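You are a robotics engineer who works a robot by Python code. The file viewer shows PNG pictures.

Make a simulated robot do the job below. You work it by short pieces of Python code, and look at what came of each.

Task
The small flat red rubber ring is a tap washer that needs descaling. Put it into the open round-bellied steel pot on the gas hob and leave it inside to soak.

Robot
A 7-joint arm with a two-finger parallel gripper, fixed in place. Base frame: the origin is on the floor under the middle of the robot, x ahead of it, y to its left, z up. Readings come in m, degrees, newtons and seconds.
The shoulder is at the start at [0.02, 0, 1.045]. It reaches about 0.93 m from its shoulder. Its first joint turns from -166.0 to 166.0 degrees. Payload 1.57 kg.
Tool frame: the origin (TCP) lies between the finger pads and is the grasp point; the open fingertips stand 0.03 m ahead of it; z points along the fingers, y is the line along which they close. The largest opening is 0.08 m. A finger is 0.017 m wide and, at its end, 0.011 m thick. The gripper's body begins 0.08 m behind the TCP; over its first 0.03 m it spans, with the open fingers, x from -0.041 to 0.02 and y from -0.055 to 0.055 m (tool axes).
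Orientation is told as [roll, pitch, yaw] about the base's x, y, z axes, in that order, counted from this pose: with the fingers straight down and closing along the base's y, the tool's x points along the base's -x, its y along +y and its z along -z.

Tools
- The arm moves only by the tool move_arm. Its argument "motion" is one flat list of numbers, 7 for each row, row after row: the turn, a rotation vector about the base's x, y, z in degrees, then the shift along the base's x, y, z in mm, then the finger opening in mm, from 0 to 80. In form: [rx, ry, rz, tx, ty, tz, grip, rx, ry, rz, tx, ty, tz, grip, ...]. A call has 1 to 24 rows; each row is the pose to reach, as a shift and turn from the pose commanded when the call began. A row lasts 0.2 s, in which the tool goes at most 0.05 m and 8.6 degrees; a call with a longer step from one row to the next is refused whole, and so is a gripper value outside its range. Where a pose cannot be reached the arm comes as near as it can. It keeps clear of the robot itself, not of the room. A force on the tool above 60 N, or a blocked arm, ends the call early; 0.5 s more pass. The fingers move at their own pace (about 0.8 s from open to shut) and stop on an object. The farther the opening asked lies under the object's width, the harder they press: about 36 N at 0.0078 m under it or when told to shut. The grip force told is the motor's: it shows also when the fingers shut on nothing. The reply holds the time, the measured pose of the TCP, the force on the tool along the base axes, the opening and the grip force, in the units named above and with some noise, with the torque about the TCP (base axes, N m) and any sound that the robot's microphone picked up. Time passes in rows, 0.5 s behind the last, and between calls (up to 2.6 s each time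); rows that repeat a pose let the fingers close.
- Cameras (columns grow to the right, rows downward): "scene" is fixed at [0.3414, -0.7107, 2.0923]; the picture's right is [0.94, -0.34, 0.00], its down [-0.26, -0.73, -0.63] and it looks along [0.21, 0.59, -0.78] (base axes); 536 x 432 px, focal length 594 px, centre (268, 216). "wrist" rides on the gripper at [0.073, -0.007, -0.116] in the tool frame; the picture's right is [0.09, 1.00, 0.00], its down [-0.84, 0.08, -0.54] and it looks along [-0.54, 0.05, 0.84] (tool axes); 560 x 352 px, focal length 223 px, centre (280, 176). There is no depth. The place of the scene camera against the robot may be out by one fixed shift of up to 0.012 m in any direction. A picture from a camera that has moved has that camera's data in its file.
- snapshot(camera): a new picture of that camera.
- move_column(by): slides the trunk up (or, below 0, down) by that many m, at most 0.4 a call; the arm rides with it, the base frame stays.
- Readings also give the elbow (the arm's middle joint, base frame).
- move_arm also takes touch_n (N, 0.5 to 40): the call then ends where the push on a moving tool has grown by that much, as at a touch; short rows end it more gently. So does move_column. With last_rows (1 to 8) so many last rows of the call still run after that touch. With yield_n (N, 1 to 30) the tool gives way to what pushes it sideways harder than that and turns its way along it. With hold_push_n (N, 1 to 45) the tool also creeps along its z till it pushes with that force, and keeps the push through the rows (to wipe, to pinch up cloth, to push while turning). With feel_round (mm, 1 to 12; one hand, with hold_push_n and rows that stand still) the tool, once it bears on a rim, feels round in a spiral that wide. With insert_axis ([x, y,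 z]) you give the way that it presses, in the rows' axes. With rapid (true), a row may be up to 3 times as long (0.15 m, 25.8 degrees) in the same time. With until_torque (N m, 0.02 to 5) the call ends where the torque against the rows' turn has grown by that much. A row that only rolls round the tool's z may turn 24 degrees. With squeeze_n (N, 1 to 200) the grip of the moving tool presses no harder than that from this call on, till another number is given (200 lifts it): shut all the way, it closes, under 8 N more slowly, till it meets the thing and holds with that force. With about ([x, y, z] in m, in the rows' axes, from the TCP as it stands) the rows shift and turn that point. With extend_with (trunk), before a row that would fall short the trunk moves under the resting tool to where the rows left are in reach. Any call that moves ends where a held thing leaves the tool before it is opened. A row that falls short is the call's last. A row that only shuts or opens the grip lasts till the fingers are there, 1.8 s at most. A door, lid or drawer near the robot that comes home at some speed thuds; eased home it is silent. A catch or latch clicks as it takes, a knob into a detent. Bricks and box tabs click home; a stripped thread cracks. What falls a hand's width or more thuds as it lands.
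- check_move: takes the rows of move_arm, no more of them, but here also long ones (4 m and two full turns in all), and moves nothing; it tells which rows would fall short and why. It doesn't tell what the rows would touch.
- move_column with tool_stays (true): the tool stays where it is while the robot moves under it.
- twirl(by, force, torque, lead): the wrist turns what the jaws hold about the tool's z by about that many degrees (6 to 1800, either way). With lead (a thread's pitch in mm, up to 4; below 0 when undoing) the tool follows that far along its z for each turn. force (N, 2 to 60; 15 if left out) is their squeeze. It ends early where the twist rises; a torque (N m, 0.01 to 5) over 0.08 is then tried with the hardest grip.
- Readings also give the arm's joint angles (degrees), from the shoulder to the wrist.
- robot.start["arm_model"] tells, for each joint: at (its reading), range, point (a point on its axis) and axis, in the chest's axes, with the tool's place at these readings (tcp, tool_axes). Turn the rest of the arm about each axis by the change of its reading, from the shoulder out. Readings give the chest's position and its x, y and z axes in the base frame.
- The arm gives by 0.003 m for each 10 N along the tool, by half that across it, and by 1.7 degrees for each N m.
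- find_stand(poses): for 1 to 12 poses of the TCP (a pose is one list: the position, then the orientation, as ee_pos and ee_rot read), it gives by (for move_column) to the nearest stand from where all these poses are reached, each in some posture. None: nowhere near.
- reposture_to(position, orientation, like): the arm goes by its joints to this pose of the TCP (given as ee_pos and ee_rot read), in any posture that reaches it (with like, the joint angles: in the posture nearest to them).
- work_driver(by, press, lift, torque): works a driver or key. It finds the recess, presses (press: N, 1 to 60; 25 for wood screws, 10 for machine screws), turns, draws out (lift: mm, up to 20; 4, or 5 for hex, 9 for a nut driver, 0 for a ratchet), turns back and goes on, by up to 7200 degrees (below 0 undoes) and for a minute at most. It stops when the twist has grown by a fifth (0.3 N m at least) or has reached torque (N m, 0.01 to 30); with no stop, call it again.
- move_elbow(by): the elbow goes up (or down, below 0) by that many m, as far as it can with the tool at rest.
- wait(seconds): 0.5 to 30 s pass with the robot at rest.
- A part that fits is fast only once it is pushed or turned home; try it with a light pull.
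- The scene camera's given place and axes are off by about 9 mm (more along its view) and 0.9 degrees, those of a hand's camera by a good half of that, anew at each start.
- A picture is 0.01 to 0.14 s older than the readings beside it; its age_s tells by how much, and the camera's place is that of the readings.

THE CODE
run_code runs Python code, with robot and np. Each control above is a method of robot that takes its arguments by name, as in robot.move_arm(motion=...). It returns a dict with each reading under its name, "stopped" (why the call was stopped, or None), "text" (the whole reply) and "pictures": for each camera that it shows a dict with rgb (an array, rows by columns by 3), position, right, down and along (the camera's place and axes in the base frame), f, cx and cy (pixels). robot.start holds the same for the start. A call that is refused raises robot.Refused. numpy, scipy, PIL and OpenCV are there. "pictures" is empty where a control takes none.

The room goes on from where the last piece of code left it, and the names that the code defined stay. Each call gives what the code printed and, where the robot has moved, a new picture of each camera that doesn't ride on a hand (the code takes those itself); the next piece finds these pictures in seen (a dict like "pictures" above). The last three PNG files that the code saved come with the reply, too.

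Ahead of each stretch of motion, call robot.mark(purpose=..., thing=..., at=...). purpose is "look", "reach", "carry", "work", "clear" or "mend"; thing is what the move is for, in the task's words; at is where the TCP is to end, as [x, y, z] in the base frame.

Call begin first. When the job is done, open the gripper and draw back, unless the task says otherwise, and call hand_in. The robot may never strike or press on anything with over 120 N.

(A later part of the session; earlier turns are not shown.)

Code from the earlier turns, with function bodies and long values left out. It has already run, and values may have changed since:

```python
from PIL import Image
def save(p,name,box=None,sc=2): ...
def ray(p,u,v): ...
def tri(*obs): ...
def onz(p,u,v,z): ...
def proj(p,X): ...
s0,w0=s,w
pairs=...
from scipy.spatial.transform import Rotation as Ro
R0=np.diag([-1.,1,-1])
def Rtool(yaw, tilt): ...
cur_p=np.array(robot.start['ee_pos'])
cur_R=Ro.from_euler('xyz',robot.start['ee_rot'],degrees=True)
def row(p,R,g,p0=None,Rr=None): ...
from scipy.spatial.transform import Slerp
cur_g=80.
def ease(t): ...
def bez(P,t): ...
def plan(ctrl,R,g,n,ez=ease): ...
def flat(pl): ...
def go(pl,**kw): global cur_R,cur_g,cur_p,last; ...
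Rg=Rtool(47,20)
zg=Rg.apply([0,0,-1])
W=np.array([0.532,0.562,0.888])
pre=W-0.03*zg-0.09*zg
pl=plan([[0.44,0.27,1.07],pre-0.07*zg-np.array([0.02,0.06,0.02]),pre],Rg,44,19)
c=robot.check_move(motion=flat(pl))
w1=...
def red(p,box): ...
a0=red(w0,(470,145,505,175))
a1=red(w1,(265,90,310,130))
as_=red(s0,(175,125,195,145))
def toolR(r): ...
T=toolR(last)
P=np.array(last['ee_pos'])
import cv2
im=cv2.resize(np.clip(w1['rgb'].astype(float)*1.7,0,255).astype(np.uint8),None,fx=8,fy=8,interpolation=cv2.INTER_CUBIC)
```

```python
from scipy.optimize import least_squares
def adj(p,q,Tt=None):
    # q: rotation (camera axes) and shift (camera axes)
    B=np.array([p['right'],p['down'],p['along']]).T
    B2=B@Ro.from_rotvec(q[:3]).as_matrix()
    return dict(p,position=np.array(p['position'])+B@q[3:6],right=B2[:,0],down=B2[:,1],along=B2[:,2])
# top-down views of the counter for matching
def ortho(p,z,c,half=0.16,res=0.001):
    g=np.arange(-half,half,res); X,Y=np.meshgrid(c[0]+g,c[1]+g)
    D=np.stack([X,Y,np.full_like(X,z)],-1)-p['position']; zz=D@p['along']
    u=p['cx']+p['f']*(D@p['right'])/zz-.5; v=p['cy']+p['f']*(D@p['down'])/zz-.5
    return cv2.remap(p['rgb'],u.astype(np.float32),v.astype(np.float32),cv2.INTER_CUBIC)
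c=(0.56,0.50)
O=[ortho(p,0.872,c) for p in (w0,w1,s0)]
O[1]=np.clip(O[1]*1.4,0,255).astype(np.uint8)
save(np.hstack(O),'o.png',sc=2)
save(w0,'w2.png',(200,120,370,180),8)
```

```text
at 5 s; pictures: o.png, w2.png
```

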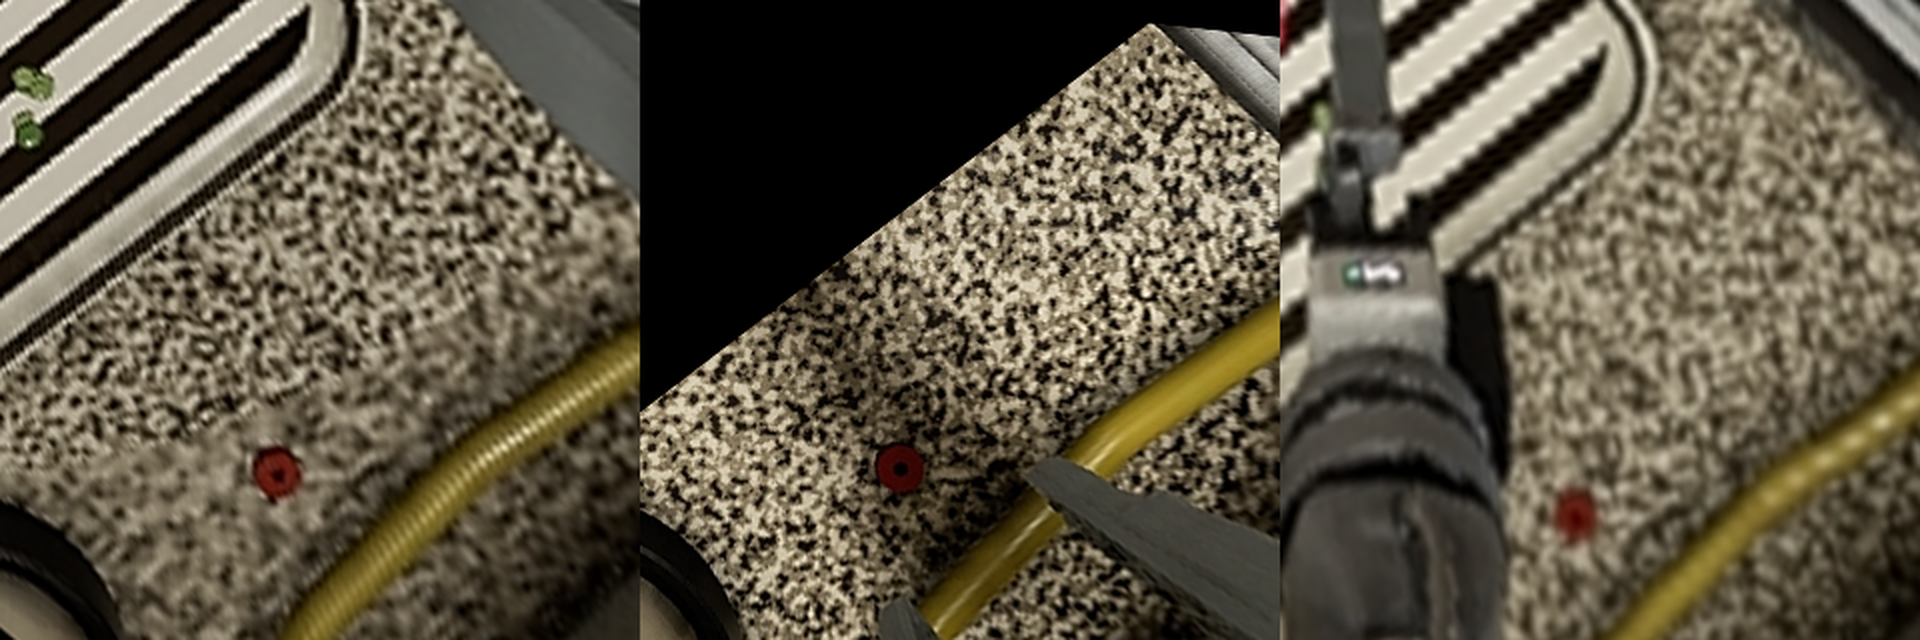

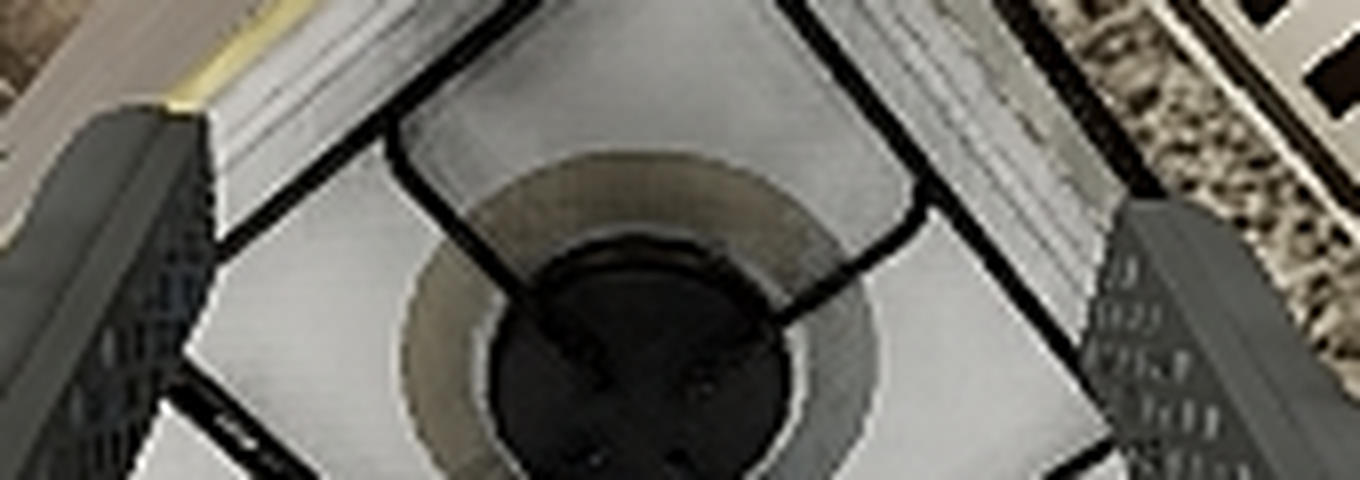

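```python
def match(pa,pb,z,c,half=0.16,res=0.001,hw=16,sr=14,step=16,blur=1.2,thr=0.55):
    A=cv2.GaussianBlur(cv2.cvtColor(ortho(pa,z,c,half,res),cv2.COLOR_RGB2GRAY).astype(np.float32),(0,0),blur)
    B=cv2.GaussianBlur(cv2.cvtColor(ortho(pb,z,c,half,res),cv2.COLOR_RGB2GRAY).astype(np.float32),(0,0),blur)
    A=A-cv2.GaussianBlur(A,(0,0),6);B=B-cv2.GaussianBlur(B,(0,0),6)
    out=[];N=A.shape[0]
    for y in range(hw+sr,N-hw-sr,step):
        for x in range(hw+sr,N-hw-sr,step):
            t=A[y-hw:y+hw+1,x-hw:x+hw+1]
            if t.std()<2: continue
            r=cv2.matchTemplate(B[y-hw-sr:y+hw+sr+1,x-hw-sr:x+hw+sr+1],t,cv2.TM_CCOEFF_NORMED)
            j,i=np.unravel_index(r.argmax(),r.shape)
            if r[j,i]<thr or min(i,j)==0 or max(i,j)==2*sr: continue
            r2=r.copy(); r2[max(0,j-4):j+5,max(0,i-4):i+5]=-1
            if r2.max()>0.75*r[j,i]: continue
            dx=(r[j,i-1]-r[j,i+1])/(2*(r[j,i-1]-2*r[j,i]+r[j,i+1]));dy=(r[j-1,i]-r[j+1,i])/(2*(r[j-1,i]-2*r[j,i]+r[j+1,i]))
            Xa=np.array([c[0]-half+x*res,c[1]-half+y*res,z]);Xb=Xa+np.array([i-sr+dx,j-sr+dy,0])*res
            out.append((proj(pa,Xa),proj(pb,Xb),Xa,Xb-Xa,r[j,i]))
    return out
m01=match(w0,w1,0.872,c); print(len(m01))
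ms1=match(s0,w1,0.872,c,sr=32,blur=1.6); print(len(ms1))
for m in m01[::3]: print(m[2],m[3],round(m[4],2))
print()
for m in ms1[::3]: print(m[2],m[3],round(m[4],2))
```

```text
176
90
[0.526 0.386 0.872] [-0.008 -0.01   0.   ] 1.0
[0.67  0.386 0.872] [-0.0073 -0.0081  0.    ] 0.6
[0.638 0.402 0.872] [-0.0073 -0.0076  0.    ] 0.9
[0.686 0.402 0.872] [-0.0072 -0.0074  0.    ] 0.61
[0.606 0.418 0.872] [-0.0082 -0.0071  0.    ] 0.86
[0.654 0.418 0.872] [-0.0068 -0.0073  0.    ] 0.93
[0.446 0.434 0.872] [-0.009  0.004  0.   ] 0.79
[0.59  0.434 0.872] [-0.0082 -0.0061  0.    ] 0.91
[0.638 0.434 0.872] [-0.0071 -0.0069  0.    ] 0.94
[0.686 0.434 0.872] [-0.0059 -0.0076  0.    ] 0.89
[0.59  0.45  0.872] [-0.0082 -0.0058  0.    ] 0.95
[0.638 0.45  0.872] [-0.0071 -0.0064  0.    ] 0.93
[0.686 0.45  0.872] [-0.0057 -0.007   0.    ] 0.89
[0.558 0.466 0.872] [-0.0088 -0.005   0.    ] 0.94
[0.606 0.466 0.872] [-0.0077 -0.0056  0.    ] 0.92
[0.654 0.466 0.872] [-0.0065 -0.0062  0.    ] 0.87
[0.51  0.482 0.872] [-0.0094 -0.0034  0.    ] 0.69
[0.558 0.482 0.872] [-0.0087 -0.0045  0.    ] 0.92
[0.606 0.482 0.872] [-0.0074 -0.005   0.    ] 0.93
[0.654 0.482 0.872] [-0.0064 -0.0057  0.    ] 0.81
[0.478 0.498 0.872] [-0.0101 -0.003   0.    ] 0.68
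[0.526 0.498 0.872] [-0.0094 -0.0038  0.    ] 0.94
[0.574 0.498 0.872] [-0.0083 -0.0043  0.    ] 0.93
[0.622 0.498 0.872] [-0.0069 -0.0047  0.    ] 0.84
[0.67  0.498 0.872] [-0.0059 -0.0049  0.    ] 0.78
[0.478 0.514 0.872] [-0.0103 -0.0028  0.    ] 0.9
[0.526 0.514 0.872] [-0.0094 -0.0034  0.    ] 0.93
[0.574 0.514 0.872] [-0.0082 -0.0038  0.    ] 0.93
[0.622 0.514 0.872] [-0.0069 -0.0043  0.    ] 0.79
[0.67  0.514 0.872] [-0.0056 -0.0047  0.    ] 0.72
[0.462 0.53  0.872] [-0.0107 -0.0017  0.    ] 0.93
[0.51  0.53  0.872] [-0.0097 -0.0024  0.    ] 0.93
[0.558 0.53  0.872] [-0.0085 -0.0031  0.    ] 0.87
[0.606 0.53  0.872] [-0.0075 -0.0038  0.    ] 0.79
[0.43  0.546 0.872] [-0.0113 -0.0011  0.    ] 0.74
[0.478 0.546 0.872] [-0.0104 -0.0016  0.    ] 0.93
[0.526 0.546 0.872] [-0.0096 -0.0022  0.    ] 0.86
[0.574 0.546 0.872] [-0.0082 -0.0025  0.    ] 0.81
[0.622 0.546 0.872] [-0.0071 -0.0032  0.    ] 0.75
[0.446 0.562 0.872] [-0.0111 -0.0009  0.    ] 0.93
[0.494 0.562 0.872] [-0.0101 -0.0017  0.    ] 0.82
[0.542 0.562 0.872] [-0.0083 -0.002   0.    ] 0.76
[0.59  0.562 0.872] [-0.0072 -0.0019  0.    ] 0.82
[0.686 0.562 0.872] [-0.0039 -0.003   0.    ] 0.7
[0.462 0.578 0.872] [-0.0107 -0.0002  0.    ] 0.82
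[0.51  0.578 0.872] [-0.0089 -0.0005  0.    ] 0.73
[0.558 0.578 0.872] [-0.0076 -0.0013  0.    ] 0.78
[0.67  0.578 0.872] [-0.0043 -0.0023  0.    ] 0.59
[0.446 0.594 0.872] [-0.0111  0.0002  0.    ] 0.8
[0.494 0.594 0.872] [-0.0097  0.0004  0.    ] 0.71
[0.542 0.594 0.872] [-0.0084 -0.0004  0.    ] 0.74
[0.59  0.594 0.872] [-0.0084 -0.0017  0.    ] 0.62
[0.446 0.61  0.872] [-0.0109  0.0007  0.    ] 0.83
[0.494 0.61  0.872] [-0.0099  0.0006  0.    ] 0.76
[0.542 0.61  0.872] [-0.0084  0.0003  0.    ] 0.74
[0.446 0.626 0.872] [-0.011   0.0014  0.    ] 0.83
[0.494 0.626 0.872] [-0.0096  0.0011  0.    ] 0.74
[0.542 0.626 0.872] [-0.009   0.0009  0.    ] 0.74
[0.622 0.626 0.872] [-0.006   0.0004  0.    ] 0.7

[0.448 0.388 0.872] [0.0241 0.023  0.    ] 0.83
[0.656 0.404 0.872] [-0.0156 -0.0263  0.    ] 0.57
[0.656 0.42  0.872] [-0.0159 -0.0264  0.    ] 0.88
[0.624 0.436 0.872] [-0.0175 -0.0258  0.    ] 0.83
[0.592 0.452 0.872] [-0.0176 -0.0249  0.    ] 0.79
[0.64  0.452 0.872] [-0.0164 -0.0255  0.    ] 0.9
[0.592 0.468 0.872] [-0.018 -0.025  0.   ] 0.89
[0.64  0.468 0.872] [-0.0162 -0.0251  0.    ] 0.92
[0.544 0.484 0.872] [-0.0192 -0.0241  0.    ] 0.71
[0.592 0.484 0.872] [-0.0182 -0.0247  0.    ] 0.88
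[0.64  0.484 0.872] [-0.0162 -0.025   0.    ] 0.91
[0.544 0.5   0.872] [-0.0193 -0.0241  0.    ] 0.87
[0.592 0.5   0.872] [-0.0179 -0.0245  0.    ] 0.87
[0.64  0.5   0.872] [-0.0161 -0.025   0.    ] 0.93
[0.544 0.516 0.872] [-0.0195 -0.024   0.    ] 0.87
[0.592 0.516 0.872] [-0.0177 -0.0243  0.    ] 0.9
[0.64  0.516 0.872] [-0.0159 -0.0246  0.    ] 0.89
[0.544 0.532 0.872] [-0.0194 -0.0235  0.    ] 0.88
[0.592 0.532 0.872] [-0.0175 -0.0237  0.    ] 0.88
[0.64  0.532 0.872] [-0.0156 -0.0242  0.    ] 0.81
[0.544 0.548 0.872] [-0.0193 -0.0235  0.    ] 0.88
[0.592 0.548 0.872] [-0.0174 -0.0233  0.    ] 0.85
[0.64  0.548 0.872] [-0.0156 -0.0237  0.    ] 0.82
[0.544 0.564 0.872] [-0.0191 -0.0235  0.    ] 0.85
[0.592 0.564 0.872] [-0.0176 -0.0232  0.    ] 0.86
[0.64  0.564 0.872] [-0.0157 -0.0235  0.    ] 0.82
[0.544 0.58  0.872] [-0.0191 -0.0233  0.    ] 0.82
[0.592 0.58  0.872] [-0.0174 -0.0226  0.    ] 0.85
[0.528 0.596 0.872] [-0.0191 -0.0222  0.    ] 0.81
[0.576 0.596 0.872] [-0.0178 -0.0221  0.    ] 0.87
at 5 s; pictures: none, as the robot has not moved
```

```python
st=robot.start
r0={'ee_pos':st['ee_pos'],'ee_rot':st['ee_rot'],'finger_gap':0.0798}; r1=dict(last)
fing=[(w0,r0,-1,(200+207/8,120+110/8)),(w0,r0,1,(200+1124/8,120+197/8)),(w1,r1,-1,(251.5,136.6)),(w1,r1,1,(315.3,143.3))]
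hobp=[pairs[k] for k in('burnFL','burnBL','burnBR','burnFR','gridcorner')]
def und(p,uv,k):
    d=(np.array(uv)-[p['cx'],p['cy']])/p['f']; return d*(1+k*(d@d))*p['f']+[p['cx'],p['cy']]
def resid(x,usek):
    qw,qs,zc,k=x[:6],x[6:12],x[12],x[13]*usek; e=x[14:17]
    A,B,S=adj(w0,qw),adj(w1,qw+np.r_[e,0,0,0]),adj(s0,qs); r=[]
    for m in m01: r+=list((onz(A,*und(A,m[0],k),zc)-onz(B,*und(B,m[1],k),zc))[:2]/0.0012)
    for m in ms1: r+=list((onz(S,*m[0],zc)-onz(B,*und(B,m[1],k),zc))[:2]/0.0015)
    for p,rr,sy,uv in fing:
        X=np.array(rr['ee_pos'])+toolR(rr)@np.array([0.0085,sy*rr['finger_gap']/2,0.03])
        r+=list((proj(adj(p,qw),X)-und(p,uv,k))/[0.6,1.2])
    for a,b in hobp: r.append(tri((S,*a),(A,*und(A,b,k)))[1][0]/0.001)
    r+=list(qw[:3]/np.radians(0.4))+list(qw[3:]/0.0035)+list(qs[:3]/np.radians(0.6))+list(qs[3:]/0.009)+[x[13]/0.03]+list(e/np.radians(0.15))
    return np.array(r)
for usek in (0,1):
    x0=np.zeros(17);x0[12]=0.872
    f=least_squares(resid,x0,args=(usek,),loss='cauchy',x_scale=0.01,diff_step=None)
    x=f.x; print(usek,f.cost,np.degrees(x[:3]),x[3:6],np.degrees(x[6:9]),x[9:12],'z',x[12],'k',x[13],np.degrees(x[14:]))
    print(' washer',onz(adj(w1,x[:6]),*und(w1,a1[:2],x[13]*usek),x[12]+0.003),onz(adj(w0,x[:6]),*und(w0,a0[:2],x[13]*usek),x[12]+0.003),onz(adj(s0,x[6:12]),*as_[:2],x[12]+0.003))
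    print(f.fun[-29:-16])
    if usek==0: xk0=x.copy()
```

```text
0 44.627146965641984 [ 0.695   0.5888 -0.2088] [-0.0041  0.0024  0.0005] [-0.4852 -0.3387 -0.2647] [-0.0035  0.0014  0.0013] z 0.8811835949228678 k -7.896759645545436e-18 [-0.0301 -0.0584  0.0734]
 washer [0.525  0.5649 0.8842] [0.5251 0.5643 0.8842] [0.5256 0.5635 0.8842]
[ 2.6799  0.8024  0.2106  0.4831 -0.1262 -0.0349 -0.6078 -0.6381  1.1
  1.3     1.      1.6     0.9   ]
1 43.31392916337572 [ 0.6245  0.5571 -0.2588] [-0.004   0.0021  0.0009] [-0.4303 -0.3447 -0.2471] [-0.0028  0.0034 -0.001 ] z 0.8805786567543771 k 0.002063454886738067 [-0.0375  0.0003  0.089 ]
 washer [0.5255 0.5654 0.8836] [0.5253 0.5649 0.8836] [0.5259 0.5642 0.8836]
[ 2.3972  0.7461  0.4475  0.5206 -0.3103 -0.0748 -0.4883 -0.6249  0.7
  1.      0.6     1.1     0.5   ]
at 5 s; pictures: none, as the robot has not moved
```

```python
qw=xk0[:6];qs=xk0[6:12];zc=0.881
W=np.array([0.5252,0.5650,zc])
Tg=Rg.as_matrix()@R0
G=W-Tg@np.array([0.0060,0,0.03]); G[2]=zc-(Tg@np.array([0.0085,0,0.03]))[2]
print(G)
up=np.array([0,0,0.014])
print(robot.check_move(motion=[float(v) for v in row(G-[0,0,0.006],Rg,38)])['text'])
robot.mark(purpose='reach',thing='red rubber tap washer',at=[float(v) for v in G])
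go(plan([G+[-0.002,-0.002,0.05],G+up],Rg,38,7))
w2=robot.snapshot(camera='wrist')['pictures']['wrist']; r2=dict(last)
save(np.clip(w2['rgb']*1.7,0,255).astype(np.uint8),'w.png',(210,90,360,190),8)
```

```text
[0.522  0.5616 0.9121]
every row is in reach
time_s: 6.6
ee_pos: [0.5222, 0.5586, 0.925]
ee_rot: [-0.2, -19.9, 47.0]
wrist_force: [0.0, 1.0, 0.0]
moment: [0.0, -0.02, -0.01]
finger_gap: 0.0386
grasp_force: 0.2
joint angles: [-43.0, 63.6, 15.9, 39.7, -17.4, 58.3, 7.4]
elbow: [0.2624, 0.2362, 1.1779]
joints allow a turn about the tool's z of: [180.0, -190.0]
trunk travel left (down, up): [-0.225, 0.255]
chest position: [0.0003, 0.0008, 1.0451]
chest axes: [[1.0, 0.0, 0.0], [0.0, 1.0, 0.0], [0.0, 0.0, 1.0]]
at 7 s; pictures: scene, w.png
```

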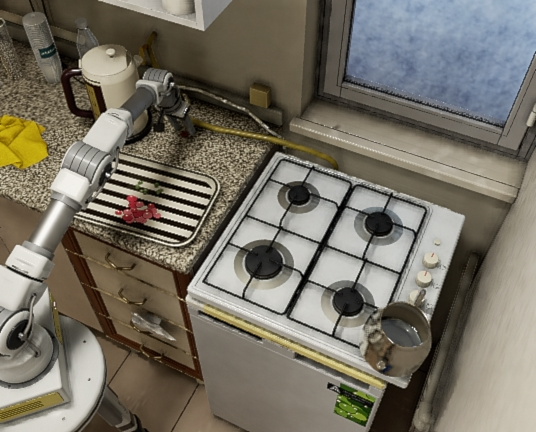

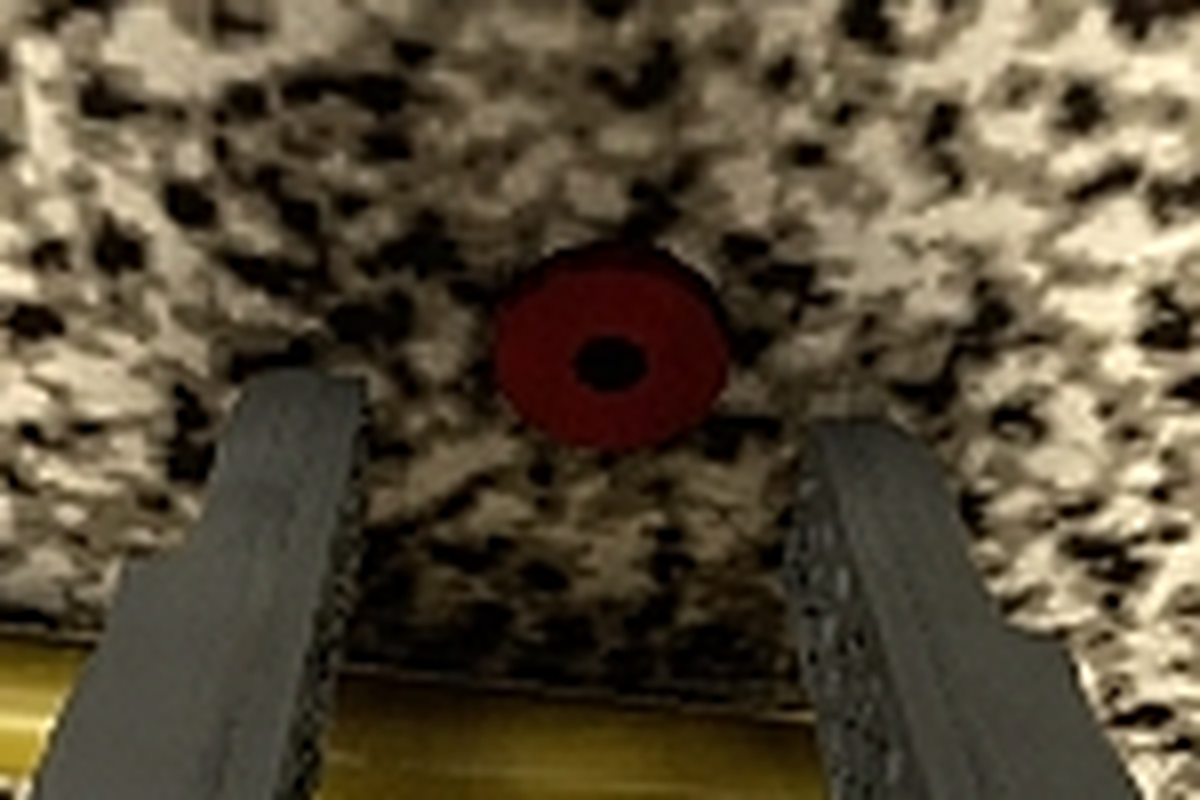

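```python
w2=robot.snapshot(camera='wrist'); print({k:v for k,v in w2.items() if k not in('pictures',)}); w2=w2['pictures']['wrist']
print(w2['position'])
A1,A2=adj(w1,qw),adj(w2,qw)
h1=(210+628/8,90+163/8); h2=(210+610/8,90+362/8)
print(tri((A1,*h1),(A2,*h2)))
for z in (0.881,0.885,0.888):
    X=onz(A2,*h2,z); print(z,X,onz(A1,*h1,z),'tool',toolR(r2).T@(X-r2['ee_pos']), 'dia',np.linalg.norm(onz(A2,210+494/8,90+350/8,z)-onz(A2,210+729/8,90+370/8,z)))
for sy in(-1,1): print(proj(A2,np.array(r2['ee_pos'])+toolR(r2)@np.array([.0085,sy*.0193,.03])))
print((210+366/8,90+378/8),(210+808/8,90+422/8))
m12=match(A1,A2,0.881,(0.525,0.55),half=0.08,res=0.0005,hw=20,sr=14,step=24)
Z=[tri((A1,*m[0]),(A2,*m[1]))[0][2] for m in m12]; print(len(Z),np.median(Z),np.median([m[3] for m in m12],axis=0))
```

```text
{'stopped': None, 'text': 'taken', 'taken': ''}
[0.4538 0.4773 1.0093]
(array([0.5236, 0.5628, 0.8882]), [0.0001, 0.0001])
0.881 [0.5274 0.568  0.881 ] [0.5267 0.5669 0.881 ] tool [0.0052 0.0028 0.0449] dia 0.02256865841880347
0.885 [0.5253 0.5652 0.885 ] [0.525  0.5646 0.885 ] tool [0.0071 0.0024 0.0399] dia 0.021874341917395075
0.888 [0.5237 0.563  0.888 ] [0.5238 0.5629 0.888 ] tool [0.0086 0.0021 0.0362] dia 0.021353604541338698
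[255.9288 135.8621]
[310.7299 140.9917]
(255.75, 137.25) (311.0, 142.75)
103 0.8839289486269465 [0.0001 0.0004 0.    ]
at 7 s; pictures: none, as the robot has not moved
```

```python
rows=[]
for dz in (-3,-6,-8,-10,-11.5,-13,-14.5,-16,-17.5): rows+=[0,0,0,0,0,dz,38]
last=robot.move_arm(motion=rows,touch_n=2.5); print(last['text'])
w3=robot.snapshot(camera='wrist')['pictures']['wrist']; r3=dict(last)
save(np.clip(w3['rgb']*1.7,0,255).astype(np.uint8),'w.png',(210,90,360,190),8)
```

```text
time_s: 8.3
ee_pos: [0.5208, 0.5617, 0.9154]
ee_rot: [-0.2, -19.8, 47.0]
wrist_force: [0.5, 0.2, 0.7]
moment: [0.04, -0.01, 0.01]
finger_gap: 0.0386
grasp_force: 0.0
joint angles: [-43.2, 64.4, 15.8, 39.8, -17.4, 57.5, 7.5]
elbow: [0.2586, 0.2399, 1.1705]
joints allow a turn about the tool's z of: [180.0, -190.0]
trunk travel left (down, up): [-0.225, 0.255]
chest position: [0.0003, 0.0008, 1.0451]
chest axes: [[1.0, 0.0, 0.0], [0.0, 1.0, 0.0], [0.0, 0.0, 1.0]]
stopped in row 6: the force on the tool changed by as much as was asked; the commanded pose now lies on the row's line, as far along as the tool got
at 8 s; pictures: scene, w.png
```

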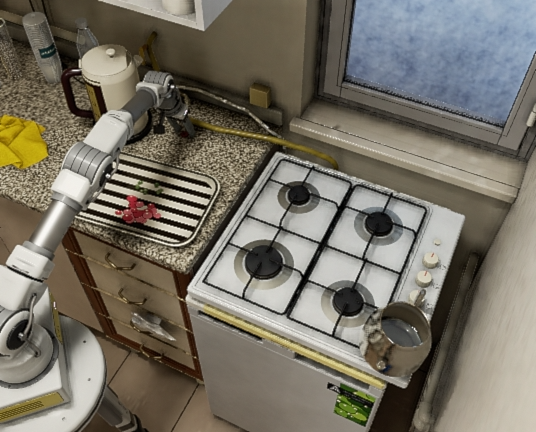

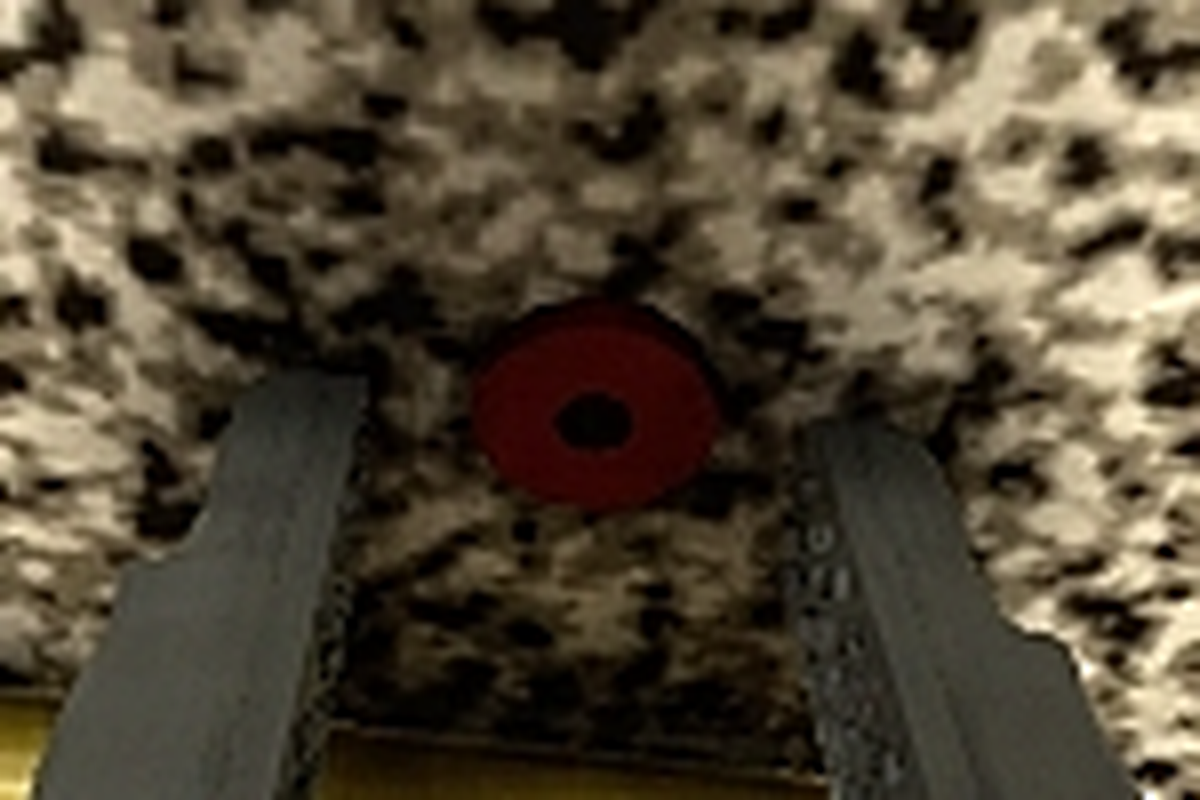

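```python
A3=adj(w3,qw); h3=(210+595/8,90+420/8)
T3=toolR(r3);P3=np.array(w3['position'])-T3@(toolR(r1).T@(np.array(w1['position'])-r1['ee_pos']))
print(P3, tri((A1,*h1),(A2,*h2),(A3,*h3)))
d=np.array([np.cos(np.radians(47)),np.sin(np.radians(47)),0]); lat=np.array([-d[1],d[0],0])
corner=P3+T3@np.array([.0085,0,.03]); print(corner)
for z in (corner[2]+0.003,corner[2]+0.004,corner[2]+.005):
    X=onz(A3,*h3,z); cc=onz(A3,210+587/8,90+400/8,corner[2]); print(X,(X-corner)@d,(X-corner)@lat,'by picture',(X-cc)@d,(X-cc)@lat)
```

```text
[0.5217 0.5605 0.9172] (array([0.524 , 0.5633, 0.8874]), [0.0, 0.0002, 0.0002])
[0.5233 0.562  0.8861]
[0.523  0.5618 0.8891] -0.0002630922211805434 4.646926108638159e-05 by picture -0.0005409107750210918 0.0007025136792124737
[0.5225 0.5611 0.8901] -0.0011990506885142657 -3.847333074551115e-05 by picture -0.001476869242354814 0.0006175710873805808
[0.5219 0.5603 0.8911] -0.0021350091558480634 -0.00012341592257732273 by picture -0.002412827709688612 0.0005326284955487693
at 8 s; pictures: none, as the robot has not moved
```

```python
robot.mark(purpose='reach',thing='red rubber tap washer',at=[0.5196,0.559,0.9155])
last=robot.move_arm(motion=[0,0,0,-1.4,-1.5,0,34, 0,0,0,-2.4,-2.6,0,30, 0,0,0,-2.4,-2.6,0,26, 0,0,0,-2.4,-2.6,0,0],squeeze_n=14); print(last['text'])
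w4=robot.snapshot(camera='wrist')['pictures']['wrist']; r4=dict(last)
save(np.clip(w4['rgb']*1.7,0,255).astype(np.uint8),'w.png',(210,90,360,190),8)
```

```text
time_s: 10.0
ee_pos: [0.5209, 0.5594, 0.9163]
ee_rot: [-0.2, -19.8, 47.0]
wrist_force: [0.3, -0.3, 0.6]
mean force: [-0.04, -0.12, 0.86]
moment: [0.01, 0.02, -0.02]
finger_gap: 0.0209
grasp_force: 14.1
joint angles: [-43.0, 63.5, 15.8, 41.5, -17.4, 56.6, 7.8]
elbow: [0.2555, 0.236, 1.177]
joints allow a turn about the tool's z of: [180.0, -190.0]
trunk travel left (down, up): [-0.225, 0.255]
chest position: [0.0003, 0.0008, 1.0451]
chest axes: [[1.0, 0.0, 0.0], [0.0, 1.0, 0.0], [0.0, 0.0, 1.0]]
at 10 s; pictures: scene, w.png
```

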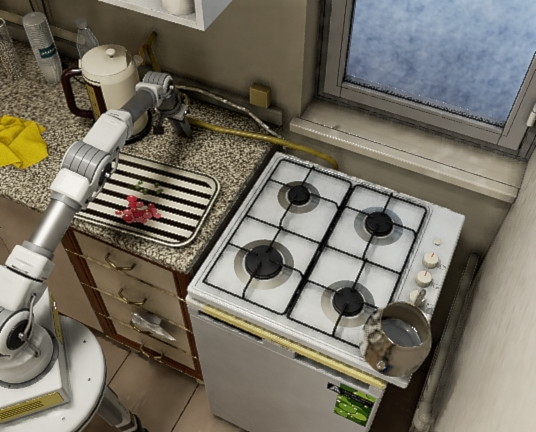

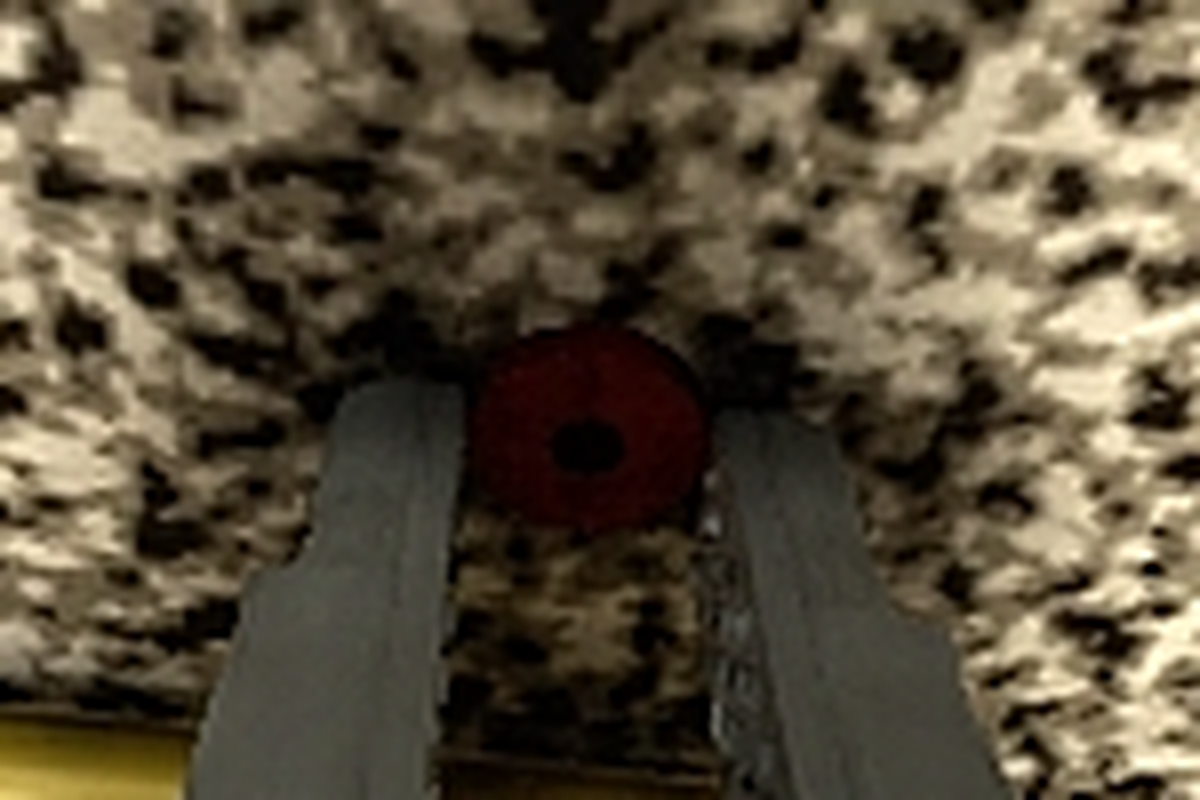

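```python
S=adj(s0,qs);A0=adj(w0,qw)
sp=tri((S,340+330/8,270+762/8),(A0,80+190/8,170+435/8)); print('spout',sp)
for k in('burnFR','gridcorner'): print(k,tri((S,*pairs[k][0]),(A0,*pairs[k][1])))
rim_s=np.array([(330,400),(345,325),(400,272),(480,256),(560,270),(640,318),(700,400),(718,480),(700,550),(650,598),(570,618),(490,612),(420,580),(360,520),(334,460)])/8+[340,270]
def circ(P):
    A=np.c_[2*P[:,:2],np.ones(len(P))];b=(P[:,:2]**2).sum(1);x=np.linalg.lstsq(A,b,rcond=None)[0]
    r=np.sqrt(x[2]+x[0]**2+x[1]**2);return x[:2],r,np.std(np.linalg.norm(P[:,:2]-x[:2],axis=1))
for z in (0.98,1.0,1.02,1.04): print(z,circ(np.array([onz(S,*uv,z) for uv in rim_s])),onz(S,340+665/8,270+175/8,z))
for z in (0.93,0.95): print('belly',onz(S,395.6,341.2,z))
cur_p=np.array([0.5196,0.559,0.916]);cur_R=Rg;cur_g=0.
Rp=Rtool(-17,36);zp=Rp.apply([0,0,-1])
M=np.array([0.783,-0.262,1.02])
pre2=M-0.115*zp
def trap(a,b):
    ts=np.linspace(0,1,1001);v=np.minimum(1,np.minimum(ts/a,(1-ts)/b));c=np.cumsum(v);c=(c-c[0])/(c[-1]-c[0])
    return lambda t: float(np.interp(t,ts,c))
pl=plan([cur_p+[-0.01,-0.01,0.16],[0.55,0.35,1.08],[0.66,0.0,1.14],pre2],Rp,0,24,trap(0.2,0.2))
q=cur_p
for p,R,g in pl:
    wr=p-0.225*R.apply([0,0,-1]); print(p,round(np.linalg.norm(p-q),3),'wrist n,t,z',round((wr[0]+wr[1])*.707,3),round((wr[1]-wr[0])*.707,3),round(wr[2],3), round(np.linalg.norm(wr-[.02,0,1.045]),3));q=p
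print(robot.check_move(motion=flat(pl))['text'])
```

```text
spout (array([ 0.7124, -0.313 ,  0.9909]), [0.0002, 0.0002])
burnFR (array([ 0.7485, -0.0995,  0.8763]), [0.0016, 0.0016])
gridcorner (array([0.444 , 0.0662, 0.8693]), [0.0009, 0.0009])
0.98 (array([ 0.8031, -0.2434]), np.float64(0.051883784532654124), np.float64(0.0014942297787090416)) [ 0.8767 -0.1862  0.98  ]
1.0 (array([ 0.7947, -0.2518]), np.float64(0.05094931262659459), np.float64(0.001467317405951789)) [ 0.867  -0.1956  1.    ]
1.02 (array([ 0.7863, -0.2602]), np.float64(0.0500148407205346), np.float64(0.0014404050331945175)) [ 0.8573 -0.2051  1.02  ]
1.04 (array([ 0.7779, -0.2686]), np.float64(0.049080368814467056), np.float64(0.001413492660437212)) [ 0.8476 -0.2145  1.04  ]
belly [ 0.7861 -0.2519  0.93  ]
belly [ 0.7784 -0.2598  0.95  ]
[0.5193 0.5586 0.921 ] 0.005 wrist n,t,z 0.685 0.026 1.132 0.678
[0.5186 0.5565 0.9357] 0.015 wrist n,t,z 0.682 0.027 1.147 0.677
[0.5183 0.5496 0.9593] 0.025 wrist n,t,z 0.676 0.025 1.17 0.674
[0.52   0.5322 0.9888] 0.034 wrist n,t,z 0.663 0.016 1.198 0.667
[0.5254 0.5    1.018 ] 0.044 wrist n,t,z 0.642 -0.004 1.227 0.653
[0.5339 0.4594 1.0401] 0.047 wrist n,t,z 0.617 -0.033 1.247 0.636
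[0.5437 0.4163 1.0563] 0.047 wrist n,t,z 0.592 -0.063 1.262 0.62
[0.5545 0.3722 1.0686] 0.047 wrist n,t,z 0.568 -0.096 1.273 0.604
[0.5658 0.3276 1.0785] 0.047 wrist n,t,z 0.543 -0.129 1.282 0.591
[0.5775 0.2827 1.0868] 0.047 wrist n,t,z 0.52 -0.162 1.288 0.58
[0.5895 0.2377 1.0937] 0.047 wrist n,t,z 0.497 -0.195 1.294 0.573
[0.6016 0.1927 1.0997] 0.047 wrist n,t,z 0.474 -0.229 1.298 0.567
[0.614  0.1475 1.1048] 0.047 wrist n,t,z 0.452 -0.263 1.302 0.565
[0.6264 0.1023 1.1091] 0.047 wrist n,t,z 0.43 -0.298 1.304 0.566
[0.6388 0.0571 1.1128] 0.047 wrist n,t,z 0.409 -0.332 1.306 0.57
[0.6513 0.0118 1.1157] 0.047 wrist n,t,z 0.388 -0.367 1.307 0.577
[ 0.6638 -0.0335  1.1179] 0.047 wrist n,t,z 0.367 -0.402 1.308 0.586
[ 0.6761 -0.0789  1.1191] 0.047 wrist n,t,z 0.347 -0.436 1.307 0.598
[ 0.6883 -0.1244  1.1193] 0.047 wrist n,t,z 0.326 -0.472 1.306 0.612
[ 0.6994 -0.1668  1.1184] 0.044 wrist n,t,z 0.308 -0.504 1.303 0.627
[ 0.7079 -0.1999  1.1167] 0.034 wrist n,t,z 0.293 -0.53 1.3 0.64
[ 0.7138 -0.2235  1.1149] 0.024 wrist n,t,z 0.283 -0.548 1.298 0.649
[ 0.7172 -0.2376  1.1135] 0.015 wrist n,t,z 0.277 -0.559 1.296 0.655
[ 0.7184 -0.2422  1.113 ] 0.005 wrist n,t,z 0.275 -0.562 1.295 0.657
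every row is in reach
at 10 s; pictures: scene
```

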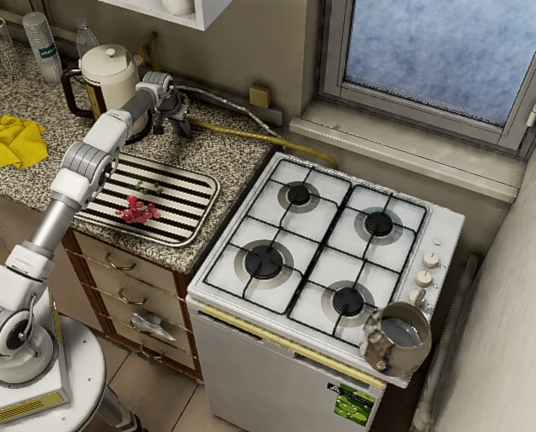

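```python
robot.mark(purpose='carry',thing='red rubber tap washer into the steel pot',at=[0.775,-0.256,0.995])
go(pl)
w5=robot.snapshot(camera='wrist')['pictures']['wrist']; r5=dict(last)
s5=robot.snapshot(camera='scene')['pictures']['scene']
save(w5,'w.png',sc=3); save(s5,'s2.png',(300,230,460,400),6)
```

```text
time_s: 15.3
ee_pos: [0.7181, -0.2416, 1.1107]
ee_rot: [0.0, -36.3, -17.0]
wrist_force: [-0.2, -0.5, -0.4]
moment: [-0.01, 0.0, 0.01]
finger_gap: 0.0208
grasp_force: 14.1
joint angles: [18.8, 41.7, -1.6, 53.7, 3.5, 48.4, -4.1]
elbow: [0.2728, -0.085, 1.2897]
joints allow a turn about the tool's z of: [190.0, -190.0]
trunk travel left (down, up): [-0.225, 0.255]
chest position: [0.0003, 0.0008, 1.0451]
chest axes: [[1.0, 0.0, 0.0], [0.0, 1.0, 0.0], [0.0, 0.0, 1.0]]
at 15 s; pictures: scene, w.png, s2.png
```

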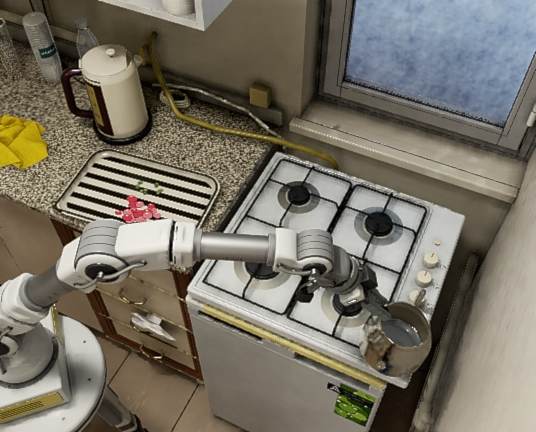

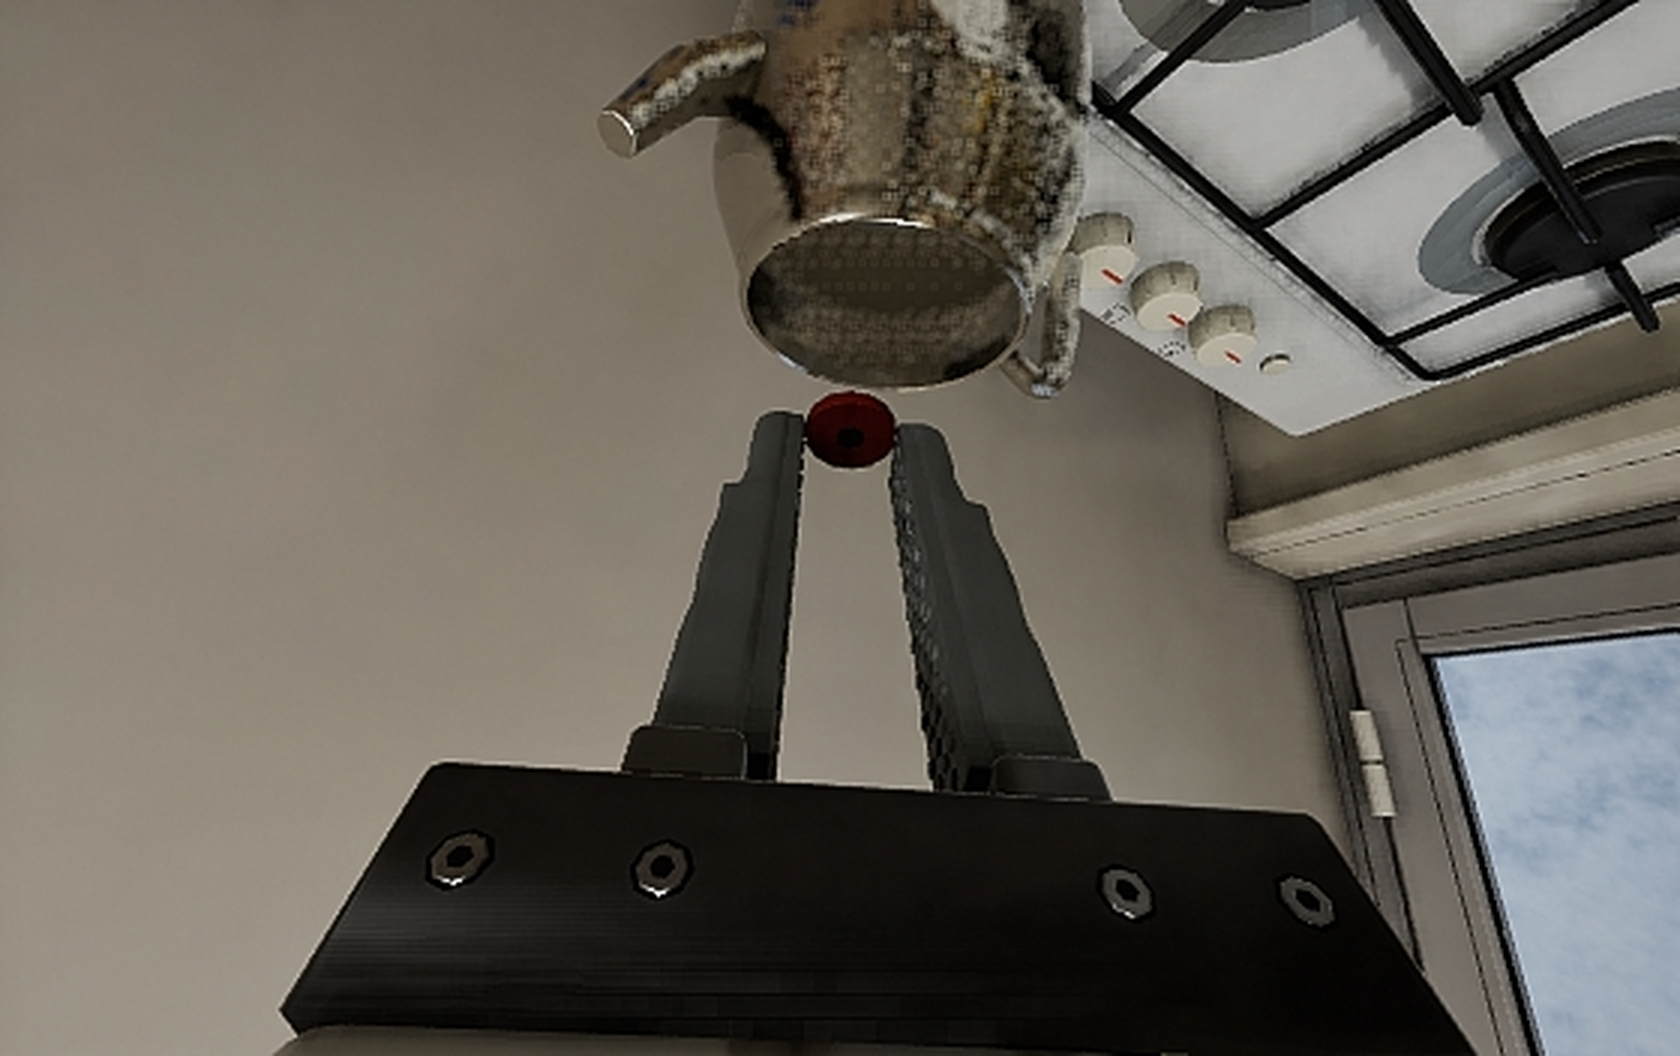

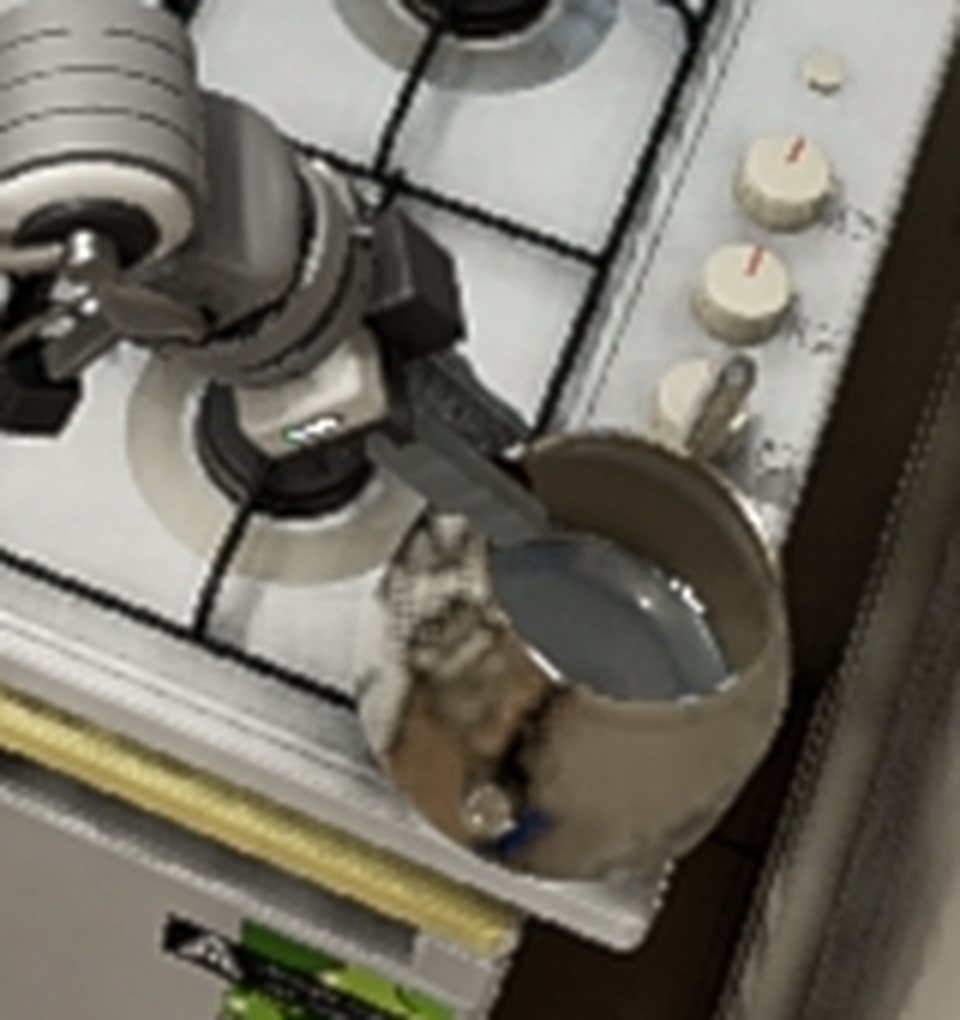

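```python
A5=adj(w5,qw)
rim_w=np.array([(745,300),(760,258),(800,230),(860,218),(920,224),(980,248),(1020,282),(1028,315),(1010,352),(960,379),(900,389),(840,383),(785,360),(755,330)])/3
for z in (0.99,1.0,1.005,1.01,1.02): print(z,circ(np.array([onz(A5,*uv,z) for uv in rim_w])),circ(np.array([onz(S,*uv,z) for uv in rim_s])))
print('spout',tri((S,340+330/8,270+762/8),(A5,617/3,132/3)),tri((A0,80+190/8,170+435/8),(A5,617/3,132/3)))
print('handle',tri((S,340+662/8,270+180/8),(A5,1045/3,388/3)))
T5=toolR(r5);P5=np.array(r5['ee_pos'])
def ty(u,v,x=0.0085):
    o,dd=ray(A5,u/3,v/3);o=T5.T@(o-P5);dd=T5.T@dd;return o+dd*(x-o[0])/dd[0]
for uv in((757,420),(747,482),(724,487),(700,580),(655,722),(628,735),(940,430),(965,500),(988,510),(1080,755),(1100,765)): print(uv,ty(*uv))
# water line: far edge in the scene picture
wl=np.array([(335,400),(420,390),(490,402),(560,445),(620,510),(660,590)])/8+[340,270]
for z in (0.90,0.92,0.94,0.96): print('water',z,np.linalg.norm(np.array([onz(S,*uv,z)[:2] for uv in wl])-[0.79,-0.255],axis=1))
```

```text
0.99 (array([ 0.8067, -0.2505]), np.float64(0.05170126917249404), np.float64(0.0025002062185400745)) (array([ 0.7989, -0.2476]), np.float64(0.05141654857962561), np.float64(0.0014807735923304042))
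1.0 (array([ 0.7946, -0.2484]), np.float64(0.04872067812390603), np.float64(0.0023560687071428623)) (array([ 0.7947, -0.2518]), np.float64(0.05094931262659459), np.float64(0.001467317405951789))
1.005 (array([ 0.7886, -0.2474]), np.float64(0.04723038259962165), np.float64(0.0022839999514442082)) (array([ 0.7926, -0.2539]), np.float64(0.05071569465007742), np.float64(0.001460589312762456))
1.01 (array([ 0.7825, -0.2463]), np.float64(0.045740087075321935), np.float64(0.002211931195745638)) (array([ 0.7905, -0.256 ]), np.float64(0.05048207667356766), np.float64(0.001453861219573162))
1.02 (array([ 0.7705, -0.2442]), np.float64(0.04275949602673591), np.float64(0.0020677936843483844)) (array([ 0.7863, -0.2602]), np.float64(0.0500148407205346), np.float64(0.0014404050331945175))
spout (array([ 0.7126, -0.3132,  0.9924]), [0.0009, 0.0009]) (array([ 0.717 , -0.3165,  0.9871]), [0.0004, 0.0004])
handle (array([ 0.8752, -0.1865,  0.9812]), [0.0013, 0.0013])
(757, 420) [ 0.0085 -0.0203  0.0227]
(747, 482) [ 0.0085 -0.0193 -0.0062]
(724, 487) [ 0.0085 -0.0232 -0.0088]
(700, 580) [ 0.0085 -0.0227 -0.037 ]
(655, 722) [ 0.0085 -0.0232 -0.0637]
(628, 735) [ 0.0085 -0.0257 -0.0657]
(940, 430) [0.0085 0.0214 0.0265]
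(965, 500) [ 0.0085  0.0218 -0.0059]
(988, 510) [ 0.0085  0.0256 -0.009 ]
(1080, 755) [ 0.0085  0.0254 -0.0645]
(1100, 765) [ 0.0085  0.0273 -0.0658]
water 0.9 [0.0722 0.0721 0.0716 0.0675 0.0635 0.0612]
water 0.92 [0.0635 0.0611 0.0598 0.0558 0.0535 0.0547]
water 0.94 [0.0559 0.0506 0.048  0.0442 0.0444 0.0499]
water 0.96 [0.0499 0.0408 0.0362 0.0329 0.0368 0.0474]
at 15 s; pictures: none, as the robot has not moved
```

```python
C=np.array([0.7955,-0.2503,0.998]); dp=np.array([np.cos(np.radians(-17)),np.sin(np.radians(-17)),0]); ez=np.array([0,0,1.])
Rq=Rtool(-17,37); zq=Rq.apply([0,0,-1])
tcp=lambda a,h: C+a*dp+h*ez-0.03*zq
mid=tcp(-0.007,0.002); fin=tcp(0.020,-0.048); print(mid,fin)
print(robot.check_move(motion=[float(v) for v in row(fin,Rq,0)])['text'])
pl=plan([tcp(-0.025,0.045),mid],Rq,0,8)
c=robot.check_move(motion=flat(pl))['text'];print(c)
if c.startswith('every'):
    robot.mark(purpose='carry',thing='red rubber tap washer into the steel pot',at=[float(v) for v in fin])
    go(pl)
    w6=robot.snapshot(camera='wrist')['pictures']['wrist']; r6=dict(last)
    s6=robot.snapshot(camera='scene')['pictures']['scene']
    A6=adj(w6,qw)
    im=cv2.resize(w6['rgb'],None,fx=3,fy=3,interpolation=cv2.INTER_CUBIC)
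    for t in np.linspace(0,2*np.pi,36): cv2.circle(im,tuple(int(v*3) for v in proj(A6,C+0.049*np.array([np.cos(t),np.sin(t),0]))),3,(0,255,0),-1)
    Image.fromarray(im).save('w.png'); save(s6,'s2.png',(320,250,460,400),6)
```

```text
[ 0.7715 -0.243   1.024 ] [ 0.7974 -0.2509  0.974 ]
every row is in reach
every row is in reach
time_s: 17.6
ee_pos: [0.772, -0.2424, 1.0231]
ee_rot: [0.0, -37.0, -17.1]
wrist_force: [-0.4, -0.2, 0.0]
moment: [0.03, -0.01, -0.02]
finger_gap: 0.0208
grasp_force: 13.8
joint angles: [17.3, 54.8, -2.0, 44.4, 3.1, 43.8, -2.5]
elbow: [0.3195, -0.0957, 1.2232]
joints allow a turn about the tool's z of: [190.0, -190.0]
trunk travel left (down, up): [-0.225, 0.255]
chest position: [0.0003, 0.0008, 1.0451]
chest axes: [[1.0, 0.0, 0.0], [0.0, 1.0, 0.0], [0.0, 0.0, 1.0]]
at 18 s; pictures: scene, w.png, s2.png
```

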